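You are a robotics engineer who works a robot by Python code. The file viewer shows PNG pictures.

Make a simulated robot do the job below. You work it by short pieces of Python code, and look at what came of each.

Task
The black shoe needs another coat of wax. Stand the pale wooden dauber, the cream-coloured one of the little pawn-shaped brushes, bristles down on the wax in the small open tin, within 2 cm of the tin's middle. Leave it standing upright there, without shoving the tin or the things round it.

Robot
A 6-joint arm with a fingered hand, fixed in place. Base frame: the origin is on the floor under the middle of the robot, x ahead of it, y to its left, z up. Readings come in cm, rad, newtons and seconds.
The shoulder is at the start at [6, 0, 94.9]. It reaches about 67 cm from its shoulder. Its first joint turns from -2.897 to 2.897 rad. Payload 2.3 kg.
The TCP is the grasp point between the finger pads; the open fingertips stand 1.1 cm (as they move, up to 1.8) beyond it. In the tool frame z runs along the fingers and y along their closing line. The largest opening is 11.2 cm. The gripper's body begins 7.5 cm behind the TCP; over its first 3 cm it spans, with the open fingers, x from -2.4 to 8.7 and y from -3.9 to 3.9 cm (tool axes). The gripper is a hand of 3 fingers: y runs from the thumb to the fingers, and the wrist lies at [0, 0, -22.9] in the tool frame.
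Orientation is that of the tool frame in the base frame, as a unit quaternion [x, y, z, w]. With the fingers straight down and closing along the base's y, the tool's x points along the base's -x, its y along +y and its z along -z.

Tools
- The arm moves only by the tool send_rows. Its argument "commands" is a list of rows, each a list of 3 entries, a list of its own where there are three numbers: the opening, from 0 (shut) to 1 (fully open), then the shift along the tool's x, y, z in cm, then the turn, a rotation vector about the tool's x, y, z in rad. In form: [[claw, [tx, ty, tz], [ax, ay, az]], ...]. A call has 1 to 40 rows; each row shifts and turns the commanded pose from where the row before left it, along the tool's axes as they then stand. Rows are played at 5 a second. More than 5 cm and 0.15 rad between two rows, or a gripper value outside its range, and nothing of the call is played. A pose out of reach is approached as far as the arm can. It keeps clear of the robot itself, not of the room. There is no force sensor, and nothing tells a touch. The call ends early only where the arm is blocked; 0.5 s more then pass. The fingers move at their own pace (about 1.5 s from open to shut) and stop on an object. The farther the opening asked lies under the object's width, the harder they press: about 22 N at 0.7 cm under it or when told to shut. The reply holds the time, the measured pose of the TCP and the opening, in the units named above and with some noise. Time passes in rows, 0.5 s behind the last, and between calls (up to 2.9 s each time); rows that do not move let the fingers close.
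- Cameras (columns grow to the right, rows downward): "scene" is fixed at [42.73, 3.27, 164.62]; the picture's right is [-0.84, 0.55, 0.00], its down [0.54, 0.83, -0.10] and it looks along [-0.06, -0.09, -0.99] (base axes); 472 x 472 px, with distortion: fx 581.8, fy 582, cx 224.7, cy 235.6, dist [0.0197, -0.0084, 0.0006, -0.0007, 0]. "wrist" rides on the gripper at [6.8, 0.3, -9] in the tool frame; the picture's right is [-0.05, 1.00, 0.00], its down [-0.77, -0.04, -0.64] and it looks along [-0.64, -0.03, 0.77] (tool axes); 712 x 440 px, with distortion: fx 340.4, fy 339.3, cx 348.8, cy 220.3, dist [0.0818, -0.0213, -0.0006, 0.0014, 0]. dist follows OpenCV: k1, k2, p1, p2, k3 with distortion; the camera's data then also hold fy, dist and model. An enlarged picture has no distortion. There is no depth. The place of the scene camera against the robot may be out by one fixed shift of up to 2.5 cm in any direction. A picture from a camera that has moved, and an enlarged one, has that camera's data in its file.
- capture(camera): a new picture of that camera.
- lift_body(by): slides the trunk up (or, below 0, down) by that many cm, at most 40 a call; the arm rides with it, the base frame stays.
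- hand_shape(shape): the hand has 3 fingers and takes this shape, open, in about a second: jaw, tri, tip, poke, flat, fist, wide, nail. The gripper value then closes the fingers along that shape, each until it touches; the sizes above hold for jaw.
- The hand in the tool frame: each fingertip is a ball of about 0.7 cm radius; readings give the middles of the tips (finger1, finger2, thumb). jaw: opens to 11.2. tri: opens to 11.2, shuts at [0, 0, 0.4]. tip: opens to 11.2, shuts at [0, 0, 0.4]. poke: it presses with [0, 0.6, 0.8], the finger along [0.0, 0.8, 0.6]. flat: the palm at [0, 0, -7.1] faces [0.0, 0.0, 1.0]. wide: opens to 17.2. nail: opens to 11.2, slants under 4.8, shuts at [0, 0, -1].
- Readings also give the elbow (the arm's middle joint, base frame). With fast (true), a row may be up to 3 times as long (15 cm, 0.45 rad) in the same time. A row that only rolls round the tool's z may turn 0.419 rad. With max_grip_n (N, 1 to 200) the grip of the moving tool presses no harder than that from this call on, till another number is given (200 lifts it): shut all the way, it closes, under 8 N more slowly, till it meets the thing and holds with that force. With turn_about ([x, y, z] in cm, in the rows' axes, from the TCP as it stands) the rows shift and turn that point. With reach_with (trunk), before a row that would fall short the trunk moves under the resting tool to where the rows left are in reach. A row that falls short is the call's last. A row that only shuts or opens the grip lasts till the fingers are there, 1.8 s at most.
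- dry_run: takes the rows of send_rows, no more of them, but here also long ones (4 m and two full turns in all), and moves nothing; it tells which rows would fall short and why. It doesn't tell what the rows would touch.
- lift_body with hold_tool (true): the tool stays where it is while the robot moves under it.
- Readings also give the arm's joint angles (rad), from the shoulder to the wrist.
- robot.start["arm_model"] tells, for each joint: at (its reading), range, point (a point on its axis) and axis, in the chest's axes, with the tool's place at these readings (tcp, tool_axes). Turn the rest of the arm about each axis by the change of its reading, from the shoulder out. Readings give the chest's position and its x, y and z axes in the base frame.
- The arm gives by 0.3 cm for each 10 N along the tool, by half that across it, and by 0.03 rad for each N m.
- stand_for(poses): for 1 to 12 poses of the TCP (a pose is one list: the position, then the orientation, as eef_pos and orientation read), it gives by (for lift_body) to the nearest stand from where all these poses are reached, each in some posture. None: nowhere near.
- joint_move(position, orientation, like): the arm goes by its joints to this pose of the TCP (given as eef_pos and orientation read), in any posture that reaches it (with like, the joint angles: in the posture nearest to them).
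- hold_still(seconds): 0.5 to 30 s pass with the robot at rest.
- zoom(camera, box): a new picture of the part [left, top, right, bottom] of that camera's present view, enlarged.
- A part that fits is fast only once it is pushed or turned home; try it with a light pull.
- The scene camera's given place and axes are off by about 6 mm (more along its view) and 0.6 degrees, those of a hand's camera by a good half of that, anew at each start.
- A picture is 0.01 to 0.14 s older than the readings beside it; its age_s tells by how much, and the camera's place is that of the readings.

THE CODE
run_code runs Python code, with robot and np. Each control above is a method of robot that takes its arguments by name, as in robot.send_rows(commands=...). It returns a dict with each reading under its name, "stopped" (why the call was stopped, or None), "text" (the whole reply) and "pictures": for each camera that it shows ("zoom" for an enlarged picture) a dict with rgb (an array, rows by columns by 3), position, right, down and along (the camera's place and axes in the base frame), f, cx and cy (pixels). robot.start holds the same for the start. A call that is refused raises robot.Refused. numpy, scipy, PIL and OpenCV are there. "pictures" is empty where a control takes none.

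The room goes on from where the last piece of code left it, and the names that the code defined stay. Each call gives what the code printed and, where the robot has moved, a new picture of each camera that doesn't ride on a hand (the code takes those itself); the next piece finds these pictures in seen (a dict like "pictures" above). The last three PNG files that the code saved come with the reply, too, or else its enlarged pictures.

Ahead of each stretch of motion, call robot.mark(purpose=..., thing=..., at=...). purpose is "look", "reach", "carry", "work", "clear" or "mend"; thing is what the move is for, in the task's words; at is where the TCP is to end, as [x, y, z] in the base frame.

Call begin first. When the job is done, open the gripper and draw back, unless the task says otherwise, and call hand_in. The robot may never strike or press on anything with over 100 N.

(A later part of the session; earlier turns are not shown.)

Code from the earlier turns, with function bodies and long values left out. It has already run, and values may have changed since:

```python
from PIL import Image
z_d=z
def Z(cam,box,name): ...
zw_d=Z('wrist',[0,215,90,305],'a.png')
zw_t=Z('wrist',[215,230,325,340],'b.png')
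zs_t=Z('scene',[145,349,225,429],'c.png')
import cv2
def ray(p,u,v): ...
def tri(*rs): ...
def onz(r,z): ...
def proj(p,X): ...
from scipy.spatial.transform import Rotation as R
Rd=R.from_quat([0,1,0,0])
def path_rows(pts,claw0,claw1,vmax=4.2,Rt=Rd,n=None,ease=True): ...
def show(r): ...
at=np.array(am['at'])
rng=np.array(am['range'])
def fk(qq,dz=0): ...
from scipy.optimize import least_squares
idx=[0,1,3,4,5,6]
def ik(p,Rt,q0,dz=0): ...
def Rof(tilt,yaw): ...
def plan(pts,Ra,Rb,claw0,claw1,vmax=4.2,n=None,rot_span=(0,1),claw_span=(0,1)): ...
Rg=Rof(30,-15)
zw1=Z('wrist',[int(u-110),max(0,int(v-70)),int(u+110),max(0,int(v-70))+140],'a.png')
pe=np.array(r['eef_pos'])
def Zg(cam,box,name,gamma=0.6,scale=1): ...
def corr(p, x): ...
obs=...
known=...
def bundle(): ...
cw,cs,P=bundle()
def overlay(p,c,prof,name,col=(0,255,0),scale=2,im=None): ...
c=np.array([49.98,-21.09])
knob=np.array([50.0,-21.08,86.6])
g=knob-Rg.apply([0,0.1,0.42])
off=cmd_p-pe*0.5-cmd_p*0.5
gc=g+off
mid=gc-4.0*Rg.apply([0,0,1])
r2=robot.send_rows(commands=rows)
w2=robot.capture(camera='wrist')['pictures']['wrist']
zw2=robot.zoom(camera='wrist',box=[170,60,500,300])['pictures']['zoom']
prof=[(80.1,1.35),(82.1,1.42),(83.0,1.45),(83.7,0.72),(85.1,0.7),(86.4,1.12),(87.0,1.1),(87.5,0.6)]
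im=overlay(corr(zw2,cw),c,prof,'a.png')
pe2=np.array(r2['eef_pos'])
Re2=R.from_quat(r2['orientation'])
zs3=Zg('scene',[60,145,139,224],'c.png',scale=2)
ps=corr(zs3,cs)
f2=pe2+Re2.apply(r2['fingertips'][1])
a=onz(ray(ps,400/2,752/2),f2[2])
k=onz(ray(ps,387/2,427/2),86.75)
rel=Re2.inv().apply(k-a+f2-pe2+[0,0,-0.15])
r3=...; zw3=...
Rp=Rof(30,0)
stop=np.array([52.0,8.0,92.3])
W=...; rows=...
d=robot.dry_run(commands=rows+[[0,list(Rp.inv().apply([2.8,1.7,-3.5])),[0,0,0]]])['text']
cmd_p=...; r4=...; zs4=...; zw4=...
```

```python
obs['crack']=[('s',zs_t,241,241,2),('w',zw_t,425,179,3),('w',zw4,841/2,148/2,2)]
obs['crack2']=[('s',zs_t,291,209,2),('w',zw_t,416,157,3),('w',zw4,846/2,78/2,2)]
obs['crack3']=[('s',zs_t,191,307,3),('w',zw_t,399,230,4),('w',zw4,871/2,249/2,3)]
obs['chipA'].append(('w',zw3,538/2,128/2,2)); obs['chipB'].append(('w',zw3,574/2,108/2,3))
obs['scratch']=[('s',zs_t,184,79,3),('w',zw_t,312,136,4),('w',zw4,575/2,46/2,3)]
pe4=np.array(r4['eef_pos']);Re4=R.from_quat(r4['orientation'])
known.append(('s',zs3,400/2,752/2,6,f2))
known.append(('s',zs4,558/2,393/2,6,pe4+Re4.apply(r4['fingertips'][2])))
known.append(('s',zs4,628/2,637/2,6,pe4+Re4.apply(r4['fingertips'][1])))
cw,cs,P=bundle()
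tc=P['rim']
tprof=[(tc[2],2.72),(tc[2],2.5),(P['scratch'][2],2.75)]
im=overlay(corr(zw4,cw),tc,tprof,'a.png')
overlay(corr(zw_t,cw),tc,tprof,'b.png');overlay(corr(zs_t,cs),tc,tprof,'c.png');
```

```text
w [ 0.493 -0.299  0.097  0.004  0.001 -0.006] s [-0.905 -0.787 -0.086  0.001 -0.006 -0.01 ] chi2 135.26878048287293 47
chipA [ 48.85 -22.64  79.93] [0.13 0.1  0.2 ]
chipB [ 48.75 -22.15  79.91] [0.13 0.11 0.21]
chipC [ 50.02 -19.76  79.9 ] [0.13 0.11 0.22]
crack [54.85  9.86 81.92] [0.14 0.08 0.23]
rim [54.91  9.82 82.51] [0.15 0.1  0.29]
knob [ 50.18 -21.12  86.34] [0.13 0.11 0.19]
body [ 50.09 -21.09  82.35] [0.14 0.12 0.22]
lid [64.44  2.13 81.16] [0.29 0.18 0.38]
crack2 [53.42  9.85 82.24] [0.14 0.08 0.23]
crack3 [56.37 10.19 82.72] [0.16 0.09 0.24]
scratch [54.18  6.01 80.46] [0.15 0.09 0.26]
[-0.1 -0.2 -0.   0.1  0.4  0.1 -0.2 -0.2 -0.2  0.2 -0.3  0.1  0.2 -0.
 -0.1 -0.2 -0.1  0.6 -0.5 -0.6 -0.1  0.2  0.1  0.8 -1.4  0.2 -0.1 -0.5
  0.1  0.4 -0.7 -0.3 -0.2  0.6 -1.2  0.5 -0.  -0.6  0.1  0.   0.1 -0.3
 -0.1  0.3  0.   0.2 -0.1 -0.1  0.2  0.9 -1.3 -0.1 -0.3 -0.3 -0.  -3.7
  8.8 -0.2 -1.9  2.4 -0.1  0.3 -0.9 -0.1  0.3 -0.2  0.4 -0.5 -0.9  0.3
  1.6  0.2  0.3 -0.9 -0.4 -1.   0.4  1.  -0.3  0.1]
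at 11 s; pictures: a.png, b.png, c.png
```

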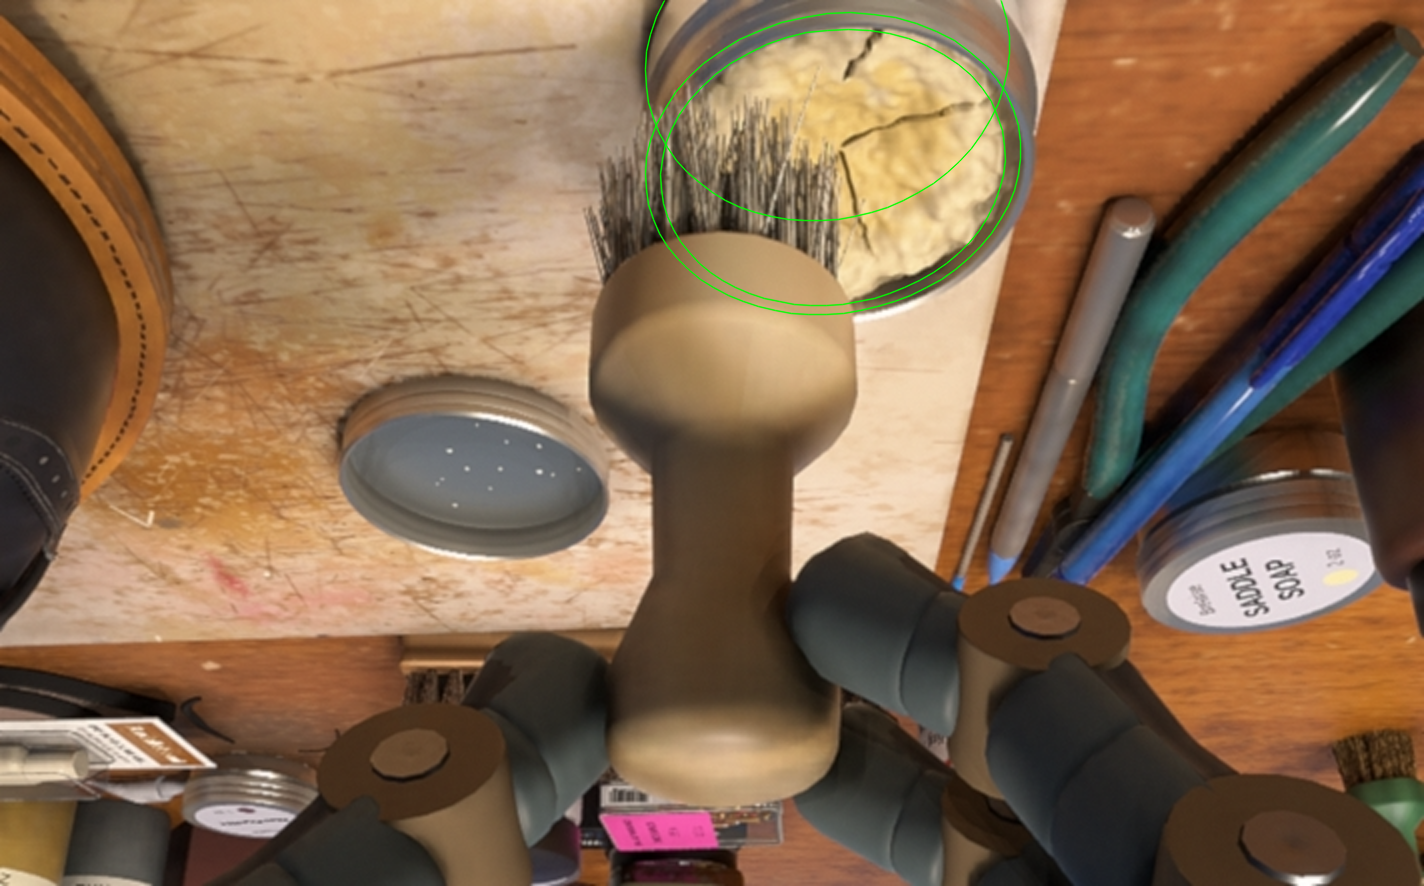

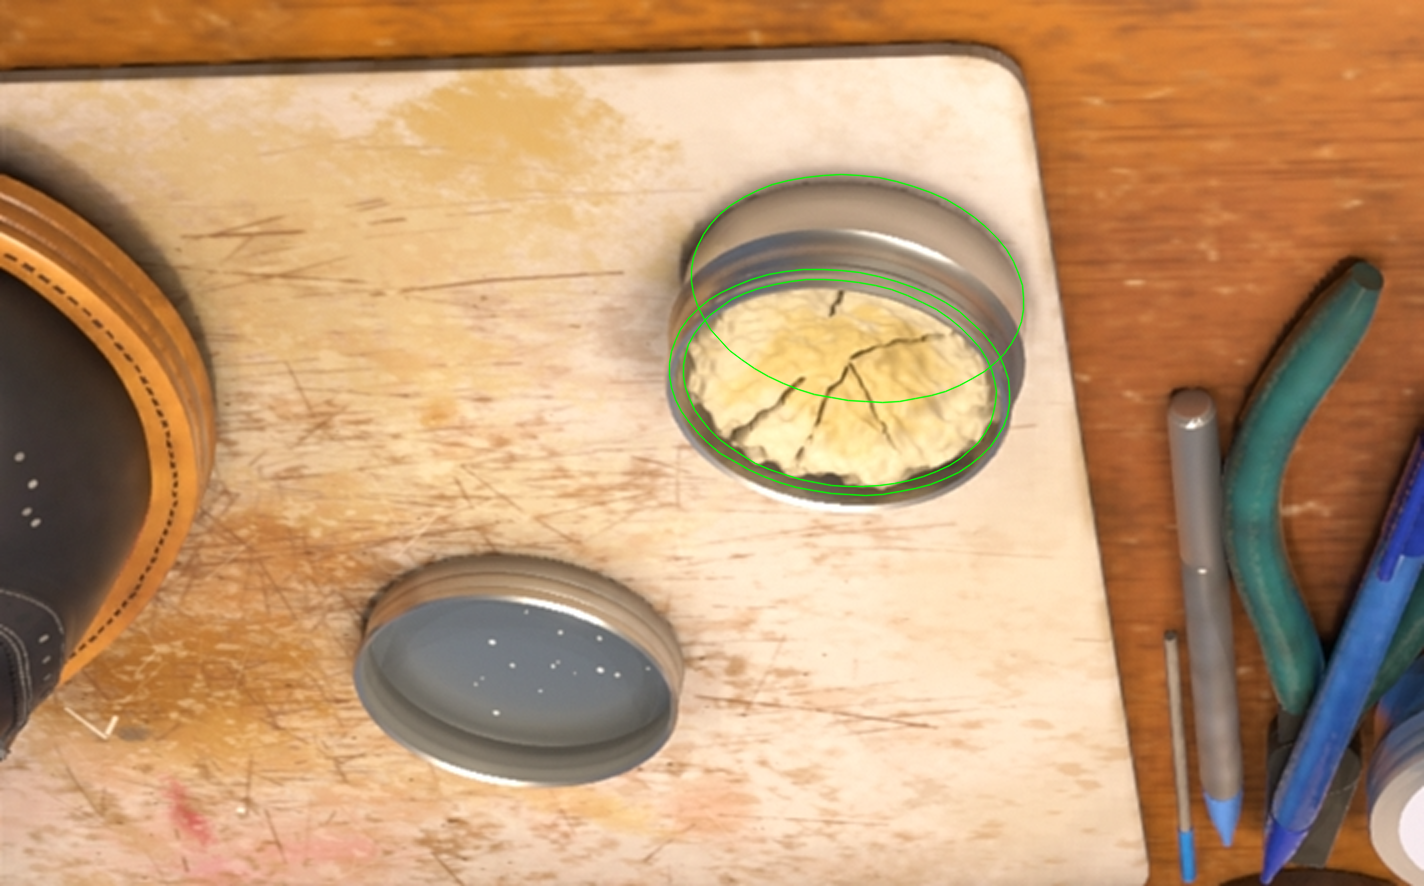

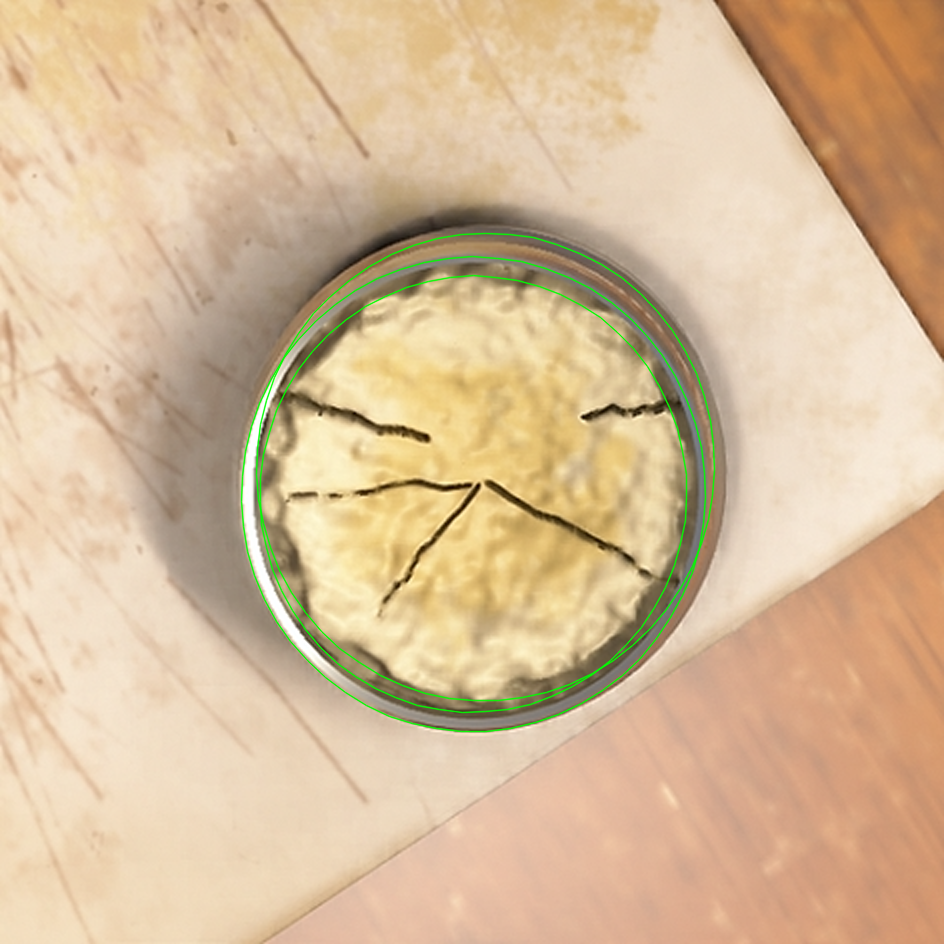

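```python
obs['crack3']=[('s',zs_t,191,307,3),('w',zw_t,447,224,4),('w',zw4,871/2,249/2,3)]
obs['crack4']=[('s',zs_t,214,219,2),('w',zw_t,402,189,2)]
obs['crack5']=[('s',zs_t,145,248,2),('w',zw_t,399,229,3)]
obs['crack6']=[('s',zs_t,325,287,3),('w',zw_t,471,168,3),('w',zw4,972/2,104/2,3)]
obs['rim']=[('s',zs_t,237,245,3),('w',zw_t,421,198,4)]
cw,cs,P=bundle()
tc=P['rim']
tprof=[(tc[2],2.8),(tc[2],2.6)]
im=overlay(corr(zw4,cw),tc,tprof,'a.png')
# dauber in hand
kn_t=Re2.inv().apply(np.r_[P['knob'][:2],P['knob'][2]]-np.array(r3['eef_pos']))
bot_t=Re2.inv().apply(np.r_[P['body'][:2],P['chipA'][2]-0.1]-np.array(r3['eef_pos']))
print(kn_t,bot_t,Rp.apply(bot_t))
b4=pe4+Re4.apply(bot_t)
overlay(corr(zw4,cw),b4+[0,0.2,0],[(z-80.1+b4[2],rr) for z,rr in prof],'a.png',im=im,col=(255,0,0));
```

```text
w [ 0.505 -0.308  0.149  0.003 -0.    -0.005] s [-0.948 -0.828 -0.338 -0.    -0.004 -0.007] chi2 23.70426403970201 52
chipA [ 48.78 -22.61  80.08] [0.13 0.1  0.2 ]
chipB [ 48.68 -22.12  80.06] [0.13 0.11 0.21]
chipC [ 49.95 -19.75  80.03] [0.13 0.11 0.21]
crack [54.86  9.9  81.97] [0.14 0.08 0.23]
rim [54.89  9.85 82.73] [0.15 0.1  0.28]
knob [ 50.12 -21.12  86.42] [0.13 0.11 0.19]
body [ 50.03 -21.08  82.47] [0.14 0.12 0.21]
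lid [64.43  2.08 81.27] [0.29 0.18 0.38]
crack2 [53.43  9.89 82.3 ] [0.14 0.08 0.23]
crack3 [56.61 10.47 82.31] [0.16 0.09 0.24]
scratch [54.18  6.04 80.54] [0.15 0.09 0.26]
crack4 [55.11  9.1  82.13] [0.14 0.08 0.23]
crack5 [56.8   8.77 82.38] [0.14 0.09 0.26]
crack6 [53.67 11.69 82.62] [0.15 0.09 0.24]
[ 0.  -0.2  0.2  0.3  0.4  0.1 -0.3 -0.1 -0.1  0.2 -0.2  0.2  0.1 -0.1
 -0.1 -0.2 -0.1  0.4 -0.4 -0.5 -0.   0.2  0.2  0.3  0.1  0.1 -0.5 -0.1
  0.   0.1 -0.1 -0.1 -0.2  0.6 -1.   0.5 -0.1 -0.5  0.1 -0.1  0.2 -0.2
 -0.1  0.3 -0.  -0.2  0.2  0.1  0.3  0.4  0.2 -0.1 -0.7  0.1 -0.1 -0.4
  0.6 -0.4  0.1  0.5  0.1  0.1  0.1 -0.1 -0.2  0.1  0.   0.2 -0.2 -0.1
  0.   0.1 -0.1 -0.  -0.5 -1.1  0.7  0.   0.8  0.3  0.6 -0.6 -0.8  0.2
  1.5  0.2  0.1 -0.7 -0.5 -0.8  0.4  0.7 -0.3 -0.4]
[-0.02559053  0.14469112  0.66326651] [3.27442587 0.15948822 6.19648744] [ 0.26250774  0.15948822 -7.00352847]
at 11 s; pictures: a.png
```

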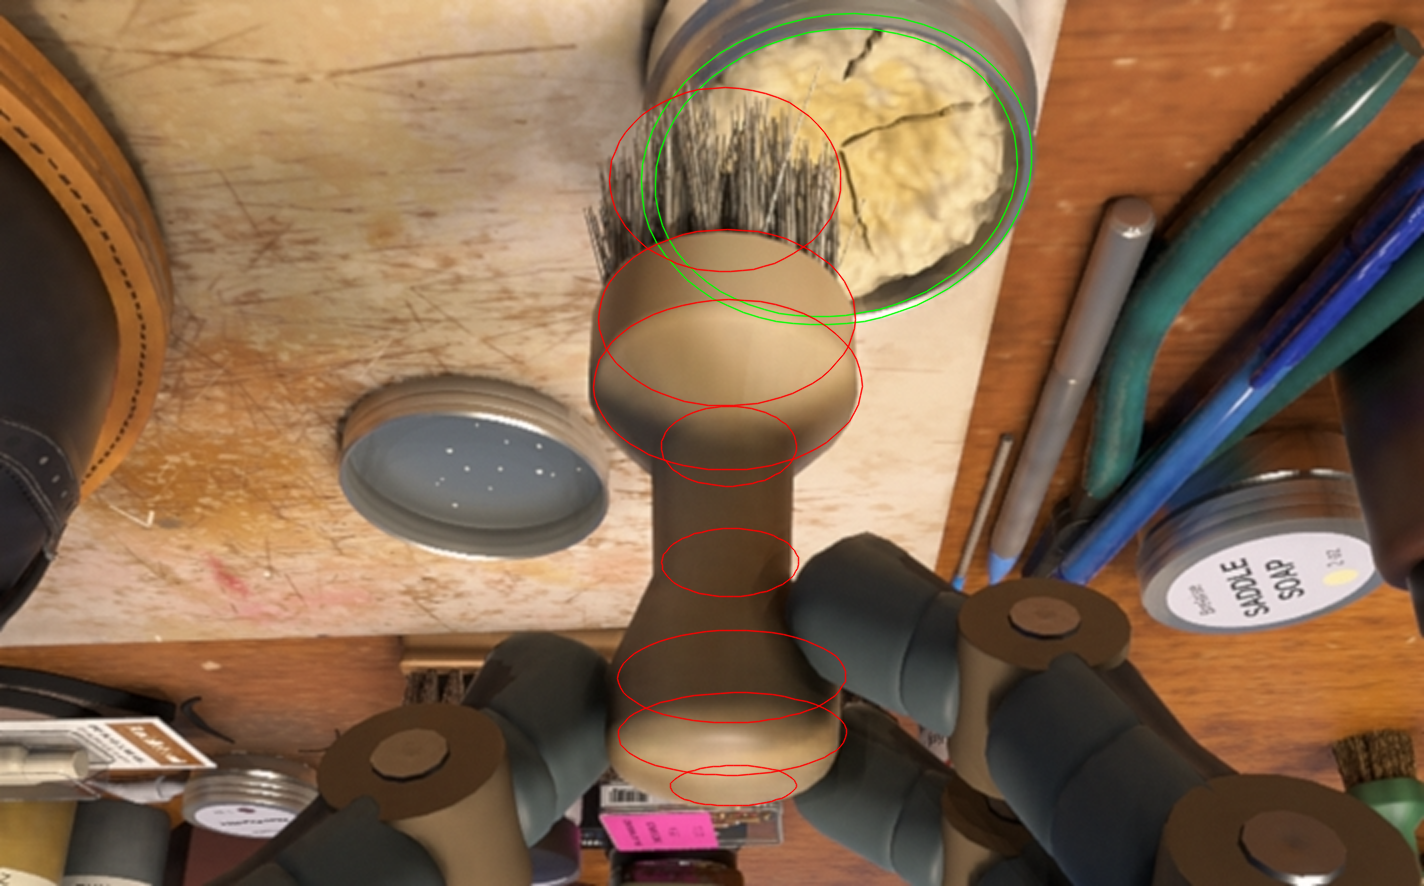

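```python
tgt=np.array([54.62,9.56,89.22])
Wp=np.array([cmd_p,[52.4,8.25,92.15],[53.3,8.8,91.75],[54.15,9.3,91.2],[54.55,9.52,90.55],[54.62,9.56,90.0],[54.62,9.56,89.6],[54.62,9.56,89.36],tgt])
rows=[[0.0,[float(x) for x in Rp.inv().apply(d)],[0,0,0]] for d in np.diff(Wp,axis=0)]
robot.mark(purpose='carry',thing='pale wooden dauber',at=[float(x) for x in tgt])
r5=robot.send_rows(commands=rows); show(r5); cmd_p=tgt.copy()
w5=robot.capture(camera='wrist')['pictures']['wrist']
zw5=robot.zoom(camera='wrist',box=[140,0,540,260])['pictures']['zoom']
pe5=np.array(r5['eef_pos']);Re5=R.from_quat(r5['orientation'])
im=overlay(corr(zw5,cw),tc,tprof,'a.png')
b5=pe5+Re5.apply(bot_t)
overlay(corr(zw5,cw),b5+[0,0.13,0],[(z-80.1+b5[2],rr) for z,rr in prof],'a.png',im=im,col=(255,0,0));
zw5b=Zg('wrist',[260,0,420,120],'b.png',gamma=1,scale=2)
Image.fromarray(np.hstack([zw4['rgb'][:,250:480],zw5['rgb'][:,250:480]])).resize((920,886),Image.LANCZOS).save('c.png')
```

```text
{'stopped': None, 't': 13.4, 'eef_pos': [54.52, 9.28, 89.14], 'orientation': [-0.001, 0.966, -0.002, 0.26], 'finger_gap': 1.4, 'fingertips': [[1.03, 1.1, 0.26], [-0.96, 1.08, 0.3], [-0.04, -0.86, 0.13]], 'joint angles': [-0.244, 0.698, 0.0, 1.082, -0.429, 1.0, -1.52], 'chest position': [-0.01, 0.14, 94.84]}
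at 14 s; pictures: scene, a.png, b.png, c.png
```

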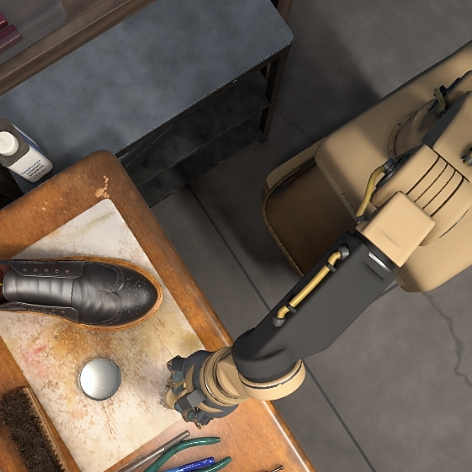

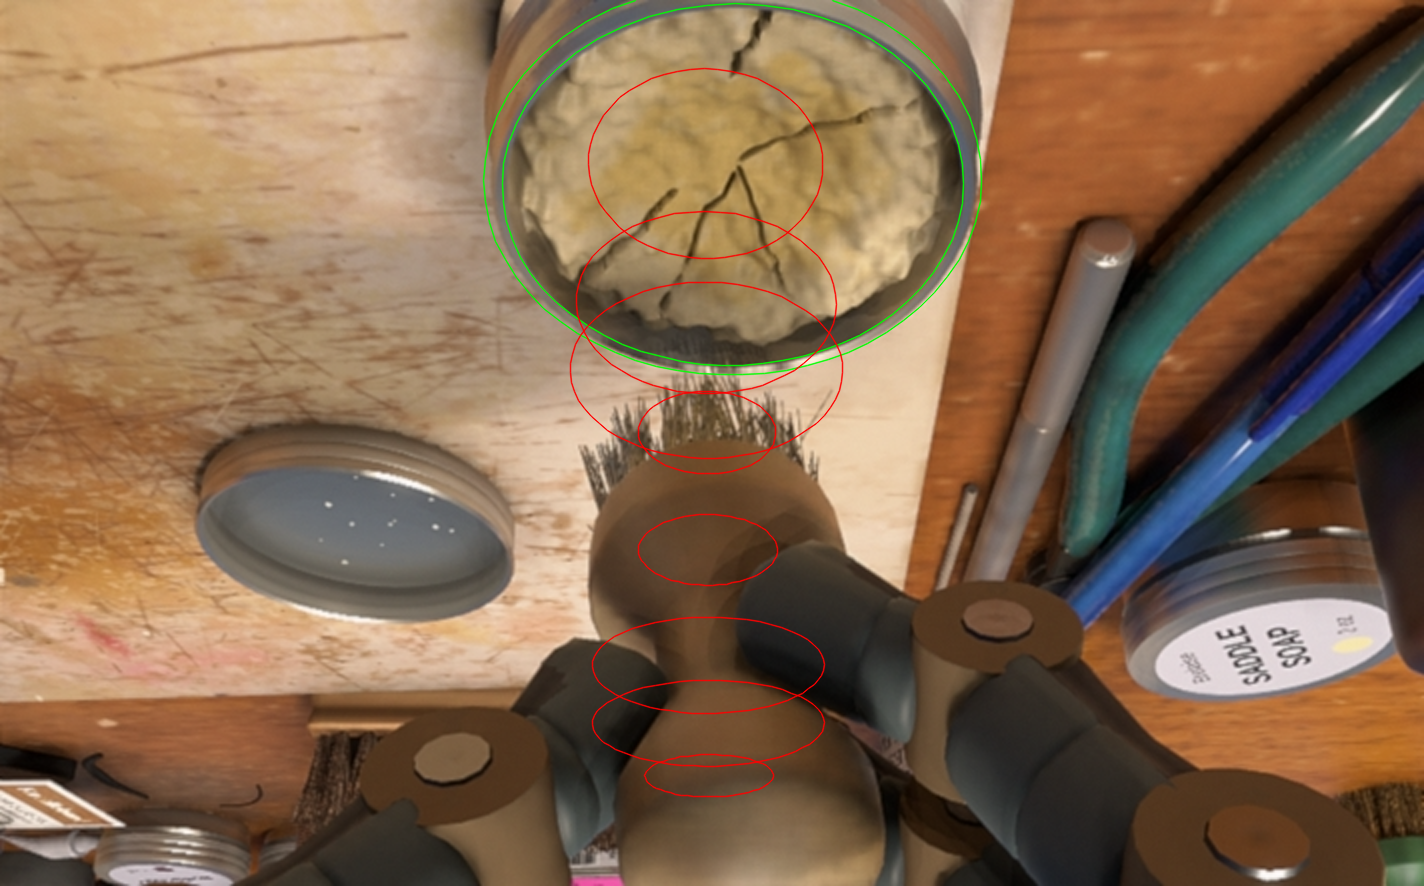

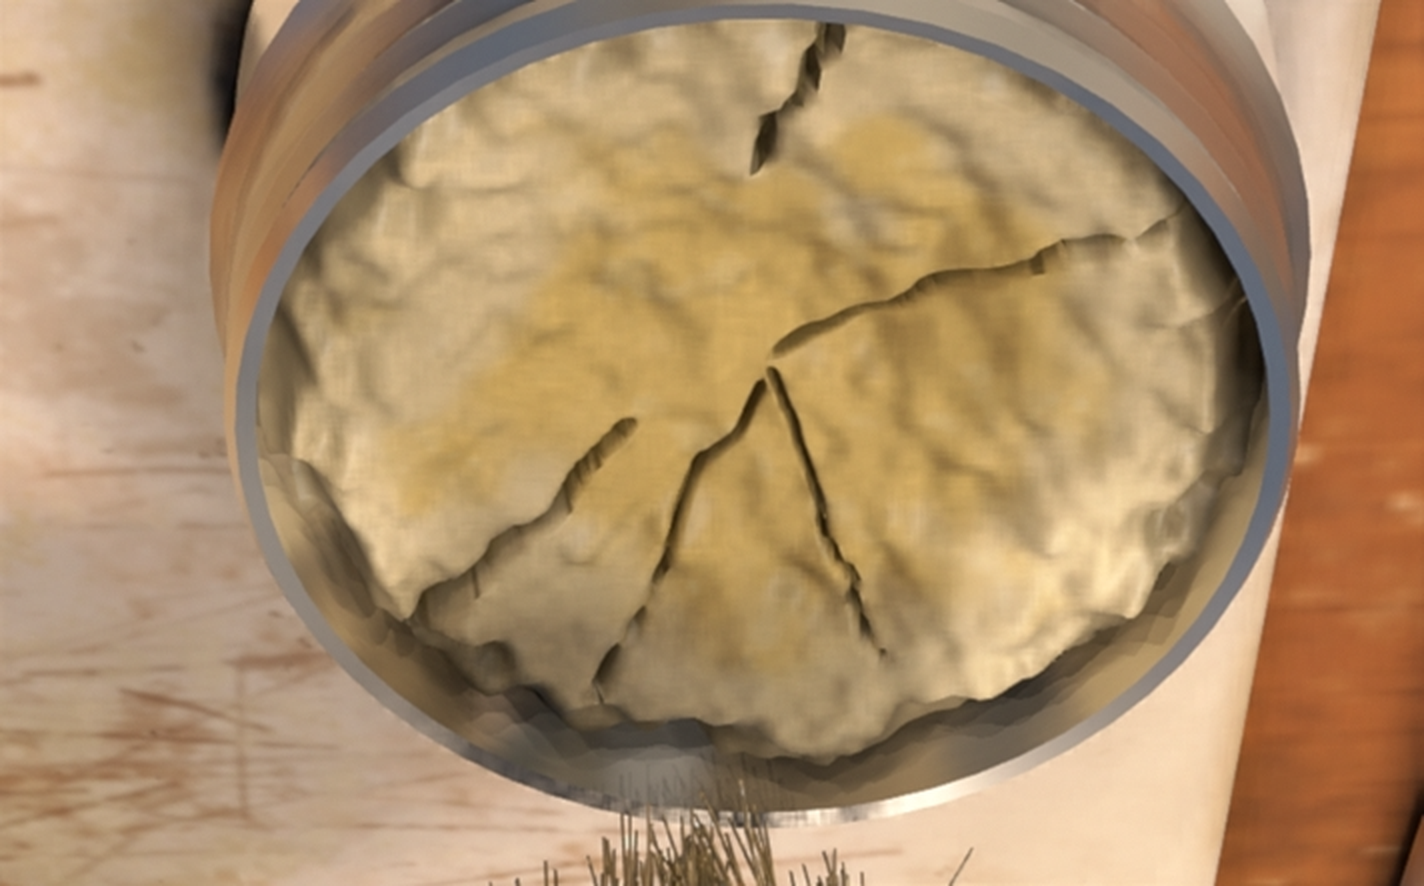

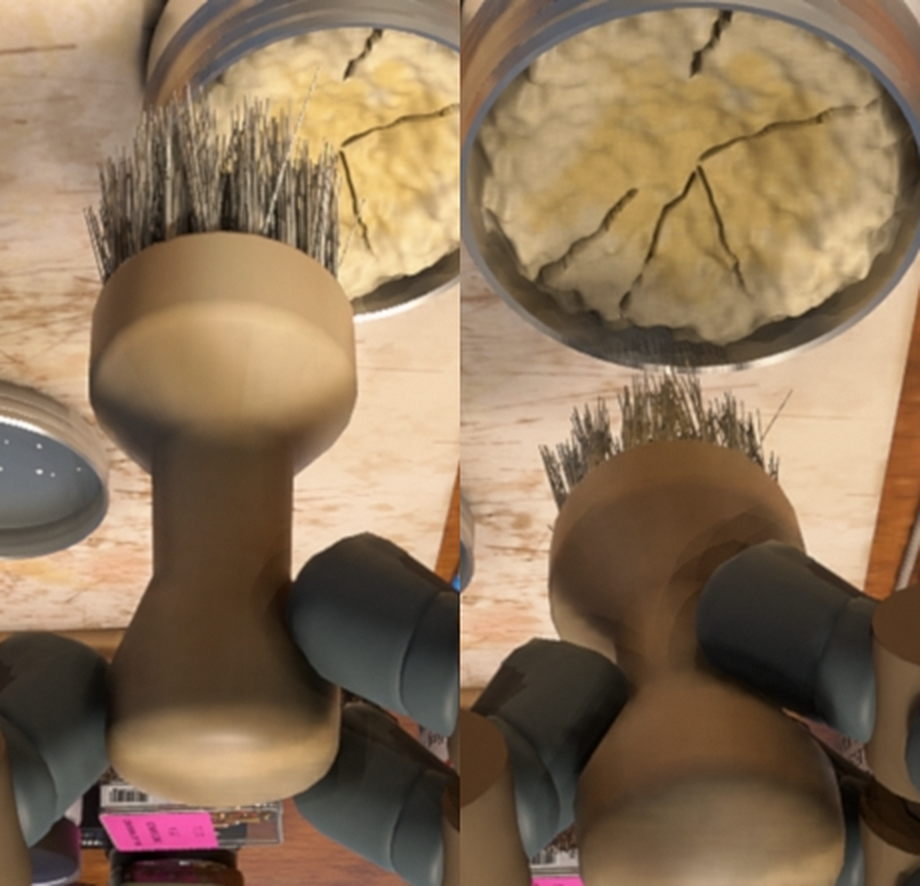

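```python
w6=robot.capture(camera='wrist')['pictures']['wrist']
Image.fromarray(w6['rgb']).resize((1424,880),Image.LANCZOS).save('w6.png')
zw6=Zg('wrist',[200,80,500,310],'a.png',gamma=0.7,scale=2)
zs6=Zg('scene',[145,345,224,424],'c.png',gamma=0.8,scale=2)
```

```text
at 14 s; pictures: w6.png, a.png, c.png
```

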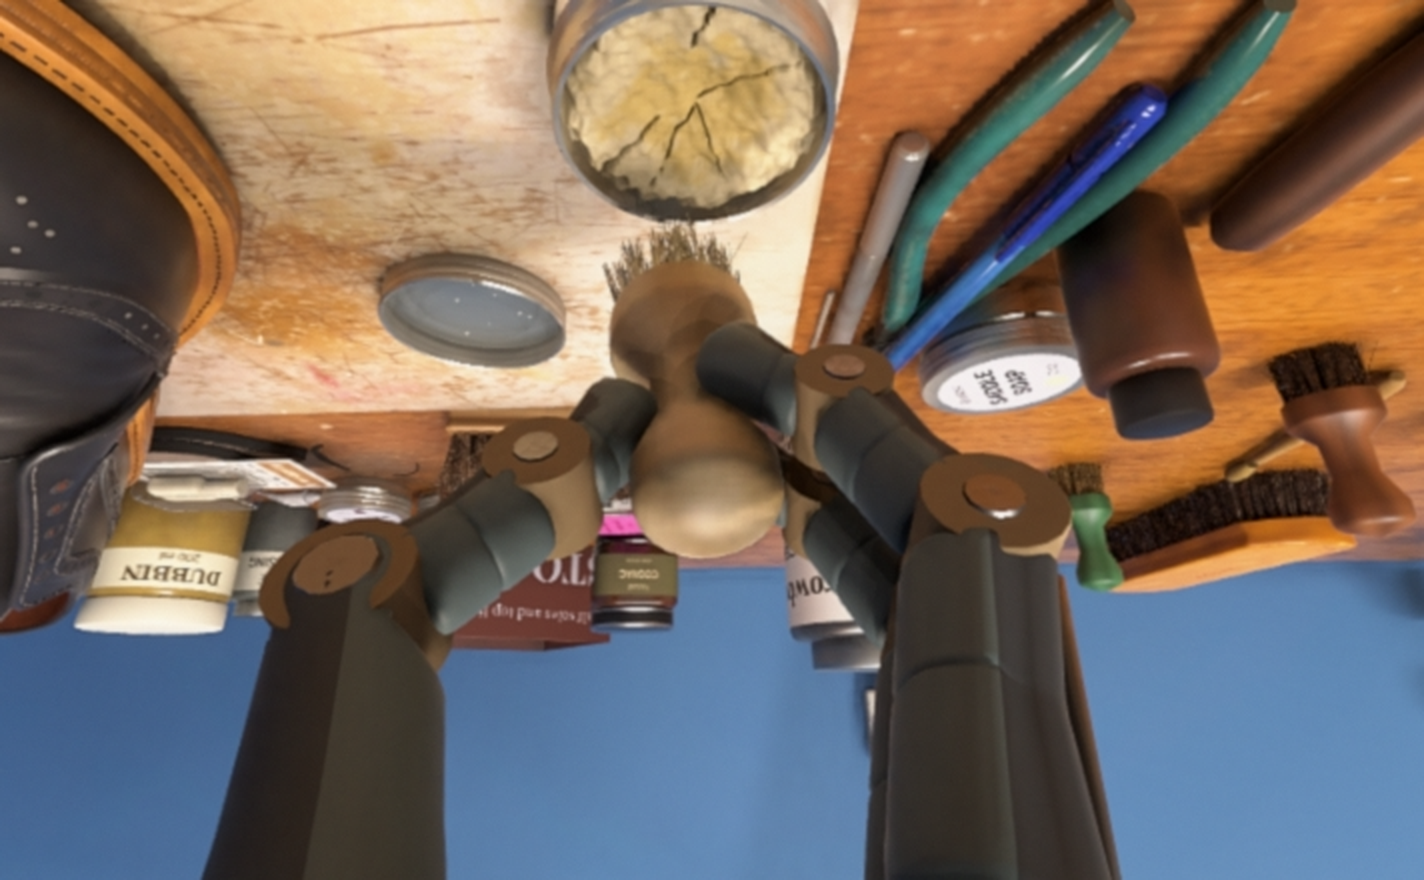

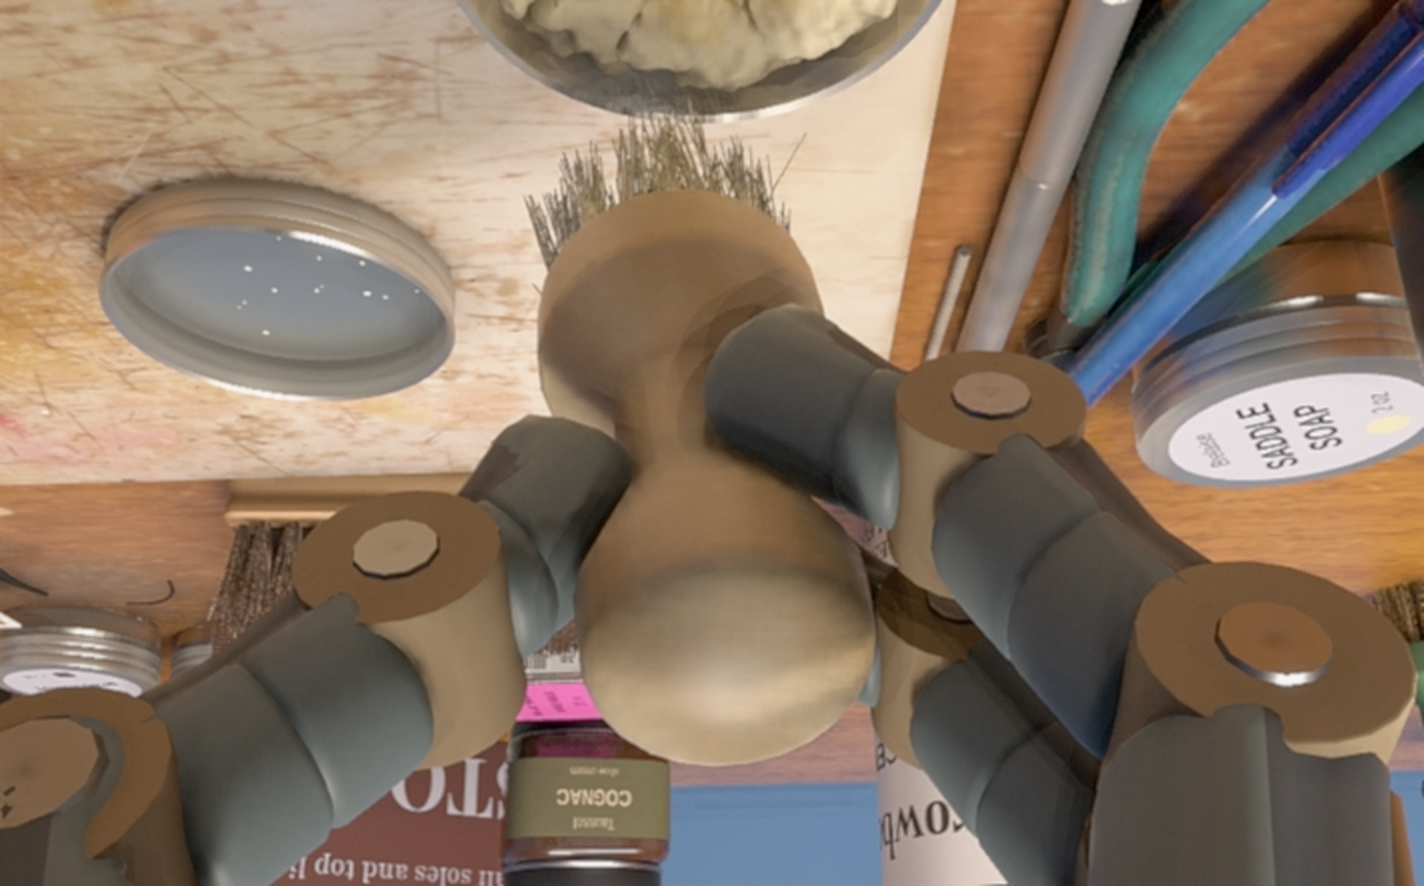

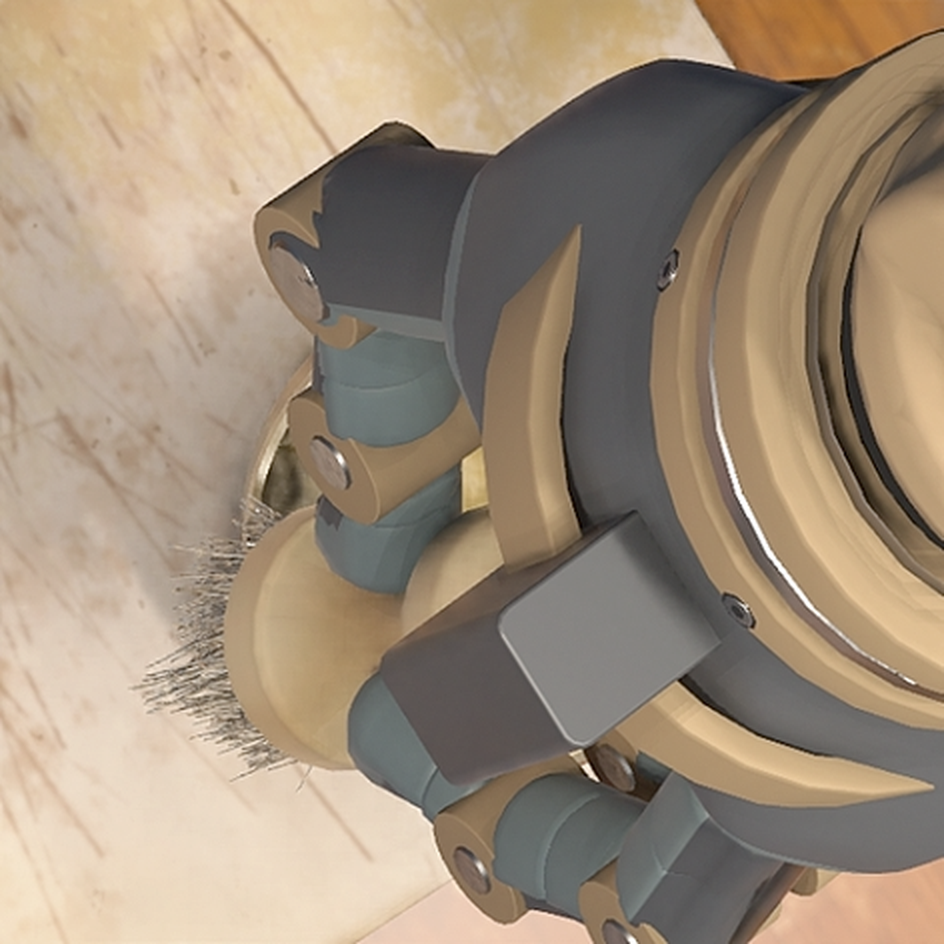

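```python
def sdist(hr,prof2):
    # signed distance of (h,r) points to the profile polyline (closed on the axis)
    A=prof2[:-1];B=prof2[1:];D=B-A
    t=np.clip(((hr[:,None]-A)*D).sum(-1)/(D*D).sum(-1),0,1)
    d=np.linalg.norm(hr[:,None]-(A+t[...,None]*D),axis=-1).min(1)
    inside=(hr[:,0]>prof2[0,0])&(hr[:,0]<prof2[-1,0])&(hr[:,1]<np.interp(hr[:,0],prof2[:,0],prof2[:,1]))
    return np.where(inside,-d,d)
def sil(pic,uv,b,ax,prof2):
    out=[]
    for u,v in uv:
        o,d=ray(pic,u/2-.25,v/2-.25); t0=(b+ax*4.5-o)@d
        X=o+np.outer(np.linspace(t0-5,t0+5,400),d)-b; h=X@ax; rr=np.linalg.norm(X-np.outer(h,ax),axis=1)
        out.append(sdist(np.stack([h,rr],1),prof2).min())
    return np.array(out)
S2=[(583,190),(586,105),(652,300),(654,400),(604,530),(607,580),(640,628),(730,648),(820,628),(852,590),(857,530),(803,395),(804,300),(870,190),(866,105),(725,28),(620,255),(840,258),(628,460),(832,455)]
S1=[(360,330),(365,270),(510,173),(675,300),(674,380),(434,480),(435,555),(597,490),(594,565),(380,690),(385,760),(440,820),(520,837),(600,817),(640,760),(645,690),(400,440),(640,452)]
S0=[(142,425),(175,350),(270,320),(380,347),(467,445),(430,510),(340,548),(250,585),(205,630),(185,700),(130,770),(50,792),(70,568),(120,520),(160,475)]
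Ss=[(303,405),(335,337),(400,311),(470,338),(330,478),(375,535),(440,593),(520,600),(590,555),(608,480),(580,405),(520,362)]
def mk(x): return np.array([[x[0],0],[x[0]+.001,x[1]],[x[2],x[3]],[x[4],x[5]],[x[6],x[7]],[x[8],x[9]],[x[10],x[11]],[x[12],x[13]],[x[12]+0.08,0]])
x0=np.array([2.1,1.42,3.0,1.45,3.7,.72,5.1,.7,6.4,1.12,7.0,1.1,7.4,.6])
up=np.array([0,0,1.])
def res(x):
    b=np.array([x[14],x[15],80.0]);pf=mk(x)
    return np.r_[sil(corr(zw2,cw),S2,b,up,pf),sil(corr(zw1,cw),S1,b,up,pf),0.5*sil(corr(zw_d,cw),S0,b,up,pf),0.5*sil(corr(z_d,cs),Ss,b,up,pf),0.08*(x[:14]-x0)]
s=least_squares(res,np.r_[x0,50.03,-21.08],diff_step=1e-4); pf=mk(s.x); print(pf.round(2),s.x[14:],np.std(s.fun))
def axv(a): v=np.array([a[0],a[1],1.]); return v/np.linalg.norm(v)
def fitpose(sets,b0,a0):
    def res(x): return np.concatenate([w*sil(p,uv,x[:3],axv(x[3:]),pf) for p,uv,w in sets])
    s=least_squares(res,np.r_[b0,a0],diff_step=1e-4,x_scale=[1,1,1,.2,.2]); print('fit',s.x[:3].round(2),axv(s.x[3:]).round(3),'lean',np.degrees(np.arctan(s.x[3:])).round(1),'rms',np.std(s.fun).round(3))
    return s.x[:3],axv(s.x[3:])
S6=[(578,620),(590,700),(640,746),(715,765),(790,748),(850,705),(875,625),(862,550),(820,503),(600,530),(630,478),(539,330),(548,270),(600,212),(680,190),(750,205),(795,248),(820,305),(555,410)]
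Ss6=[(225,640),(240,570),(280,522),(235,700),(275,750),(330,770),(402,615),(420,555),(470,512)]
b6,a6=fitpose([(corr(zw6,cw),S6,1)],[57,9.4,85],[-.5,0.01])
b6,a6=fitpose([(corr(zw6,cw),S6,1),(corr(zs6,cs),Ss6,0.4)],[57,9.4,85],[-.5,0.01])
print('in tool',Re5.inv().apply(b6-pe5).round(2),Re5.inv().apply(a6).round(3))
S4=[(590,370),(594,305),(720,231),(853,310),(857,380),(653,490),(653,570),(792,490),(792,560),(610,690),(612,750),(650,788),(720,805),(800,790),(836,750),(620,445),(820,445)]
b4,a4=fitpose([(corr(zw4,cw),S4,1)],[52.3,8.3,85.3],[0.01,0.01])
```

```text
[[2.13 0.  ]
 [2.13 1.47]
 [3.02 1.42]
 [3.73 0.77]
 [5.05 0.64]
 [6.47 1.14]
 [7.12 1.08]
 [7.38 0.84]
 [7.46 0.  ]] [ 50.0432142 -21.0568375] 0.029448177883615874
fit [57.37  9.34 84.49] [-0.504  0.099  0.858] lean [-30.4   6.6] rms 0.021
fit [57.45  9.33 84.42] [-0.495  0.1    0.863] lean [-29.9   6.6] rms 0.062
in tool [-0.16  0.07  5.55] [-0.005  0.097 -0.995]
fit [52.3   8.32 85.23] [-0.027 -0.001  1.   ] lean [-1.5 -0. ] rms 0.015
at 14 s; pictures: none, as the robot has not moved
```

```python
qn=np.array(r5['joint angles']); print(fk(qn)[0],pe5)
def ikb(p,Rt,q0,dz=0,elmin=0.27):
    lo=rng[idx,0].copy();hi=rng[idx,1].copy();lo[2]=elmin
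    def res(x):
        qq=at.copy();qq[idx]=x
        pp,Rm,_=fk(qq,dz)
        return np.r_[pp-p,30*R.from_matrix(Rm@Rt.as_matrix().T).as_rotvec()]
    s=least_squares(res,np.clip(np.array(q0)[idx],lo+1e-3,hi-1e-3),bounds=(lo,hi)); qq=at.copy();qq[idx]=s.x
    return qq,np.linalg.norm(s.fun)
for dz in [0,5,10,13,16,19,22]:
    out=[]
    for tilt in range(30,-1,-1):
        Rt=Rof(tilt,12); 
        p=np.array([54.87,9.88,82.4])-5.0*Rt.apply([0,0,1])
        qq,e=ikb(p,Rt,qn,dz)
        if e>0.05: break
        out=(tilt,p.round(1),qq.round(2))
    print(dz,out)
```

```text
[54.61805517  9.28416696 89.14457602] [54.52  9.28 89.14]
0 (17, array([53.4,  9.6, 87.2]), array([-0.2 ,  0.99,  0.  ,  0.52, -0.47,  1.59, -2.06]))
5 (14, array([53.7,  9.6, 87.3]), array([-0.2 ,  1.12,  0.  ,  0.48, -0.45,  1.55, -2.04]))
10 (12, array([53.9,  9.7, 87.3]), array([-0.2 ,  1.27,  0.  ,  0.4 , -0.44,  1.5 , -2.02]))
13 (12, array([53.9,  9.7, 87.3]), array([-0.2 ,  1.28,  0.  ,  0.51, -0.38,  1.34, -1.96]))
16 (12, array([53.9,  9.7, 87.3]), array([-0.2 ,  1.35,  0.  ,  0.52, -0.35,  1.25, -1.93]))
19 (12, array([53.9,  9.7, 87.3]), array([-0.2 ,  1.45,  0.  ,  0.44, -0.34,  1.22, -1.92]))
22 (13, array([53.8,  9.6, 87.3]), array([-0.2 ,  1.51,  0.  ,  0.48, -0.29,  1.09, -1.88]))
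at 14 s; pictures: none, as the robot has not moved
```

```python
bt=Re5.inv().apply(b6-pe5); at_=Re5.inv().apply(a6)
bt=np.array([-0.13,0.07,5.52])
az=11.4
def Rq(tilt): return R.from_euler('z',az,degrees=True)*R.from_euler('y',-tilt,degrees=True)*R.from_euler('z',-90,degrees=True)*Rd
rad=np.array([np.cos(np.radians(az)),np.sin(np.radians(az)),0])
ctr=np.array([54.87,9.88,0])
for back in [0,0.5]:
  for tilt in [10,11,12,13,14,15]:
    Rt=Rq(tilt); ps_=[]
    for zb in [84.0,82.3]:
        p=ctr-back*rad+[0,0,zb]-Rt.apply(bt); ps_.append([float(x) for x in np.r_[p,Rt.as_quat()]])
    o=robot.stand_for(poses=ps_)
    print(back,tilt,np.round(ps_[1][:3],2),'lean',np.degrees(np.arccos(Rt.apply(at_)[2])).round(1),o['text'],[ (dz,round(ikb(np.array(ps_[1][:3]),Rt,qn+[0,0,0,0,0,0,1.4],dz)[1],2)) for dz in (10,14,17)], ikb(np.array(ps_[1][:3]),Rt,qn+[0,0,0,0,0,0,1.4],14)[0].round(2))
```

```text
0 10 [53.84  9.8  87.72] lean 4.5 by: None [(10, np.float64(0.61)), (14, np.float64(0.37)), (17, np.float64(0.37))] [-0.2   1.41  0.    0.27 -0.45  1.52 -0.44]
0 11 [53.74  9.79 87.71] lean 5.5 by: None [(10, np.float64(0.22)), (14, np.float64(0.0)), (17, np.float64(0.0))] [-0.2   1.37  0.    0.35 -0.42  1.46 -0.42]
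0 12 [53.65  9.77 87.68] lean 6.5 by: None [(10, np.float64(0.0)), (14, np.float64(0.0)), (17, np.float64(0.0))] [-0.2   1.26  0.    0.58 -0.36  1.28 -0.35]
0 13 [53.56  9.75 87.66] lean 7.5 by: None [(10, np.float64(0.0)), (14, np.float64(0.0)), (17, np.float64(0.0))] [-0.2   1.21  0.    0.7  -0.33  1.18 -0.32]
0 14 [53.47  9.73 87.64] lean 8.5 by: None [(10, np.float64(0.0)), (14, np.float64(0.0)), (17, np.float64(0.0))] [-0.2   1.17  0.    0.79 -0.3   1.1  -0.29]
0 15 [53.38  9.71 87.61] lean 9.5 by: None [(10, np.float64(0.0)), (14, np.float64(0.0)), (17, np.float64(0.0))] [-0.2   1.13  0.    0.87 -0.28  1.03 -0.27]
0.5 10 [53.35  9.71 87.72] lean 4.5 by: None [(10, np.float64(0.22)), (14, np.float64(0.0)), (17, np.float64(0.0))] [-0.2   1.37  0.    0.36 -0.43  1.48 -0.42]
0.5 11 [53.25  9.69 87.71] lean 5.5 by: None [(10, np.float64(0.0)), (14, np.float64(0.0)), (17, np.float64(0.0))] [-0.2   1.26  0.    0.58 -0.37  1.31 -0.36]
0.5 12 [53.16  9.67 87.68] lean 6.5 by: None [(10, np.float64(0.0)), (14, np.float64(0.0)), (17, np.float64(0.0))] [-0.2   1.2   0.    0.7  -0.33  1.2  -0.33]
0.5 13 [53.07  9.65 87.66] lean 7.5 by: None [(10, np.float64(0.0)), (14, np.float64(0.0)), (17, np.float64(0.0))] [-0.2   1.16  0.    0.79 -0.31  1.12 -0.3 ]
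0.5 14 [52.98  9.63 87.64] lean 8.5 by: None [(10, np.float64(0.0)), (14, np.float64(0.0)), (17, np.float64(0.0))] [-0.2   1.13  0.    0.87 -0.28  1.05 -0.28]
0.5 15 [52.89  9.61 87.61] lean 9.5 by: 20.0 [(10, np.float64(0.0)), (14, np.float64(0.0)), (17, np.float64(0.0))] [-0.2   1.1   0.    0.94 -0.26  0.98 -0.26]
at 14 s; pictures: scene
```

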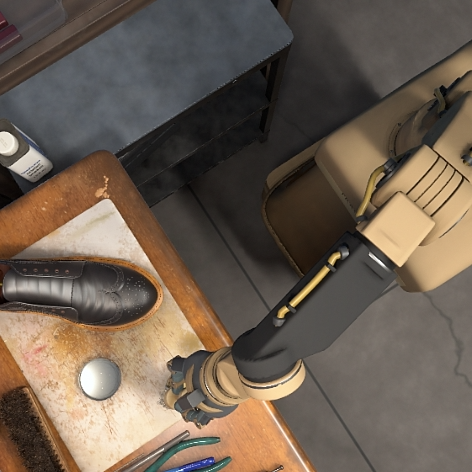

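```python
for tilt in [12,14,16,17,18,19,20,22]:
    Rt=Rq(tilt); p=ctr+[0,0,82.3]-Rt.apply(bt)
    rows,W=plan([cmd_p,p],Rp,Rt,0,0,n=16)
    qq,e=ikb(p,Rt,qn+[0,0,0,0,0,0,1.4],0)
    print(tilt,round(e,2),qq.round(2),robot.dry_run(commands=rows)['text'].split('\n')[0])
```

```text
12 1.63 [-0.2   1.1   0.    0.27 -0.59  1.85 -0.58] would fall short: row 10, 12 (row 10: the arm is stretched; short by 0.1 cm and 0.122 rad; the last pose is in reach with the trunk moved by 10.0 cm; with reach_with the robot looks for a place from which the rows are in reach)
14 0.84 [-0.2   1.1   0.    0.27 -0.57  1.82 -0.57] would fall short: row 12 (row 12: the arm is stretched; short by 0.1 cm and 0.122 rad; the last pose is in reach with the trunk moved by 5.0 cm; with reach_with the robot looks for a place from which the rows are in reach)
16 0.05 [-0.2   1.1   0.    0.27 -0.56  1.8  -0.56] every row is in reach
17 0.0 [-0.2   0.97  0.    0.55 -0.47  1.58 -0.47] every row is in reach
18 0.0 [-0.2   0.9   0.    0.68 -0.43  1.47 -0.42] every row is in reach
19 0.0 [-0.2   0.86  0.    0.78 -0.4   1.39 -0.39] every row is in reach
20 0.0 [-0.2   0.82  0.    0.86 -0.37  1.31 -0.36] every row is in reach
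22 0.0 [-0.2   0.75  0.    1.   -0.33  1.18 -0.32] every row is in reach
at 14 s; pictures: scene
```

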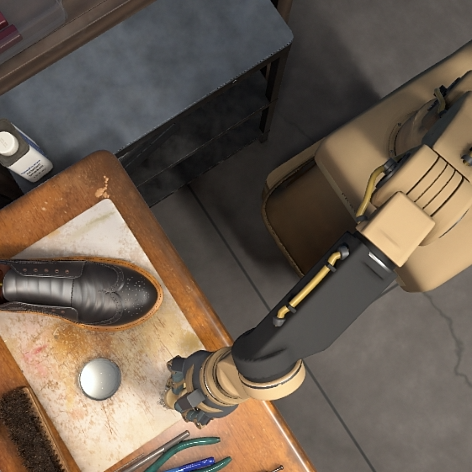

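```python
R1=Rq(21); p1=ctr-0.0*rad+[0,0,84.9]-R1.apply(bt)
for dz in [0,8,15]: print(dz,[np.round(x,2) for x in ikb(p1,R1,qn+[0,0,0,0,0,0,1.4],dz)])
rows,W=plan([cmd_p,p1],Rp,R1,0,0,n=14)
print(p1,max(np.linalg.norm(x[2]) for x in rows))
d=robot.dry_run(commands=rows)['text'];print(d)
if d.startswith('every row') and max(np.linalg.norm(x[2]) for x in rows)<0.15:
    robot.mark(purpose='mend',thing='pale wooden dauber',at=[float(x) for x in p1])
    r7=robot.send_rows(commands=rows); show(r7); cmd_p=p1.copy(); cmd_R=R1
    zw7=Zg('wrist',[140,0,540,310],'a.png',gamma=0.8,scale=2)
```

```text
0 [array([-0.2 ,  0.8 ,  0.  ,  0.79, -0.41,  1.41, -0.4 ]), np.float64(0.0)]
8 [array([-0.2 ,  0.82,  0.  ,  1.12, -0.26,  0.98, -0.26]), np.float64(0.0)]
15 [array([-0.2 ,  0.95,  0.  ,  1.21, -0.19,  0.71, -0.18]), np.float64(0.0)]
[52.84107951  9.60351423 90.0282782 ] 0.13243606724640364
every row is in reach
fingertips at the last pose, as now bent (base frame): [[53.8, 10.7, 90.0], [54.1, 8.7, 90.0], [52.1, 9.3, 89.4]]
{'stopped': None, 't': 17.5, 'eef_pos': [52.96, 9.42, 89.95], 'orientation': [0.624, 0.76, 0.142, 0.115], 'finger_gap': 0.9, 'fingertips': [[1.02, 1.0, 0.43], [-0.97, 0.99, 0.3], [-0.02, -0.92, 0.21]], 'joint angles': [-0.194, 0.796, 0.0, 0.792, -0.394, 1.401, -0.403], 'chest position': [-0.0, 0.13, 94.84]}
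at 18 s; pictures: scene, a.png
```

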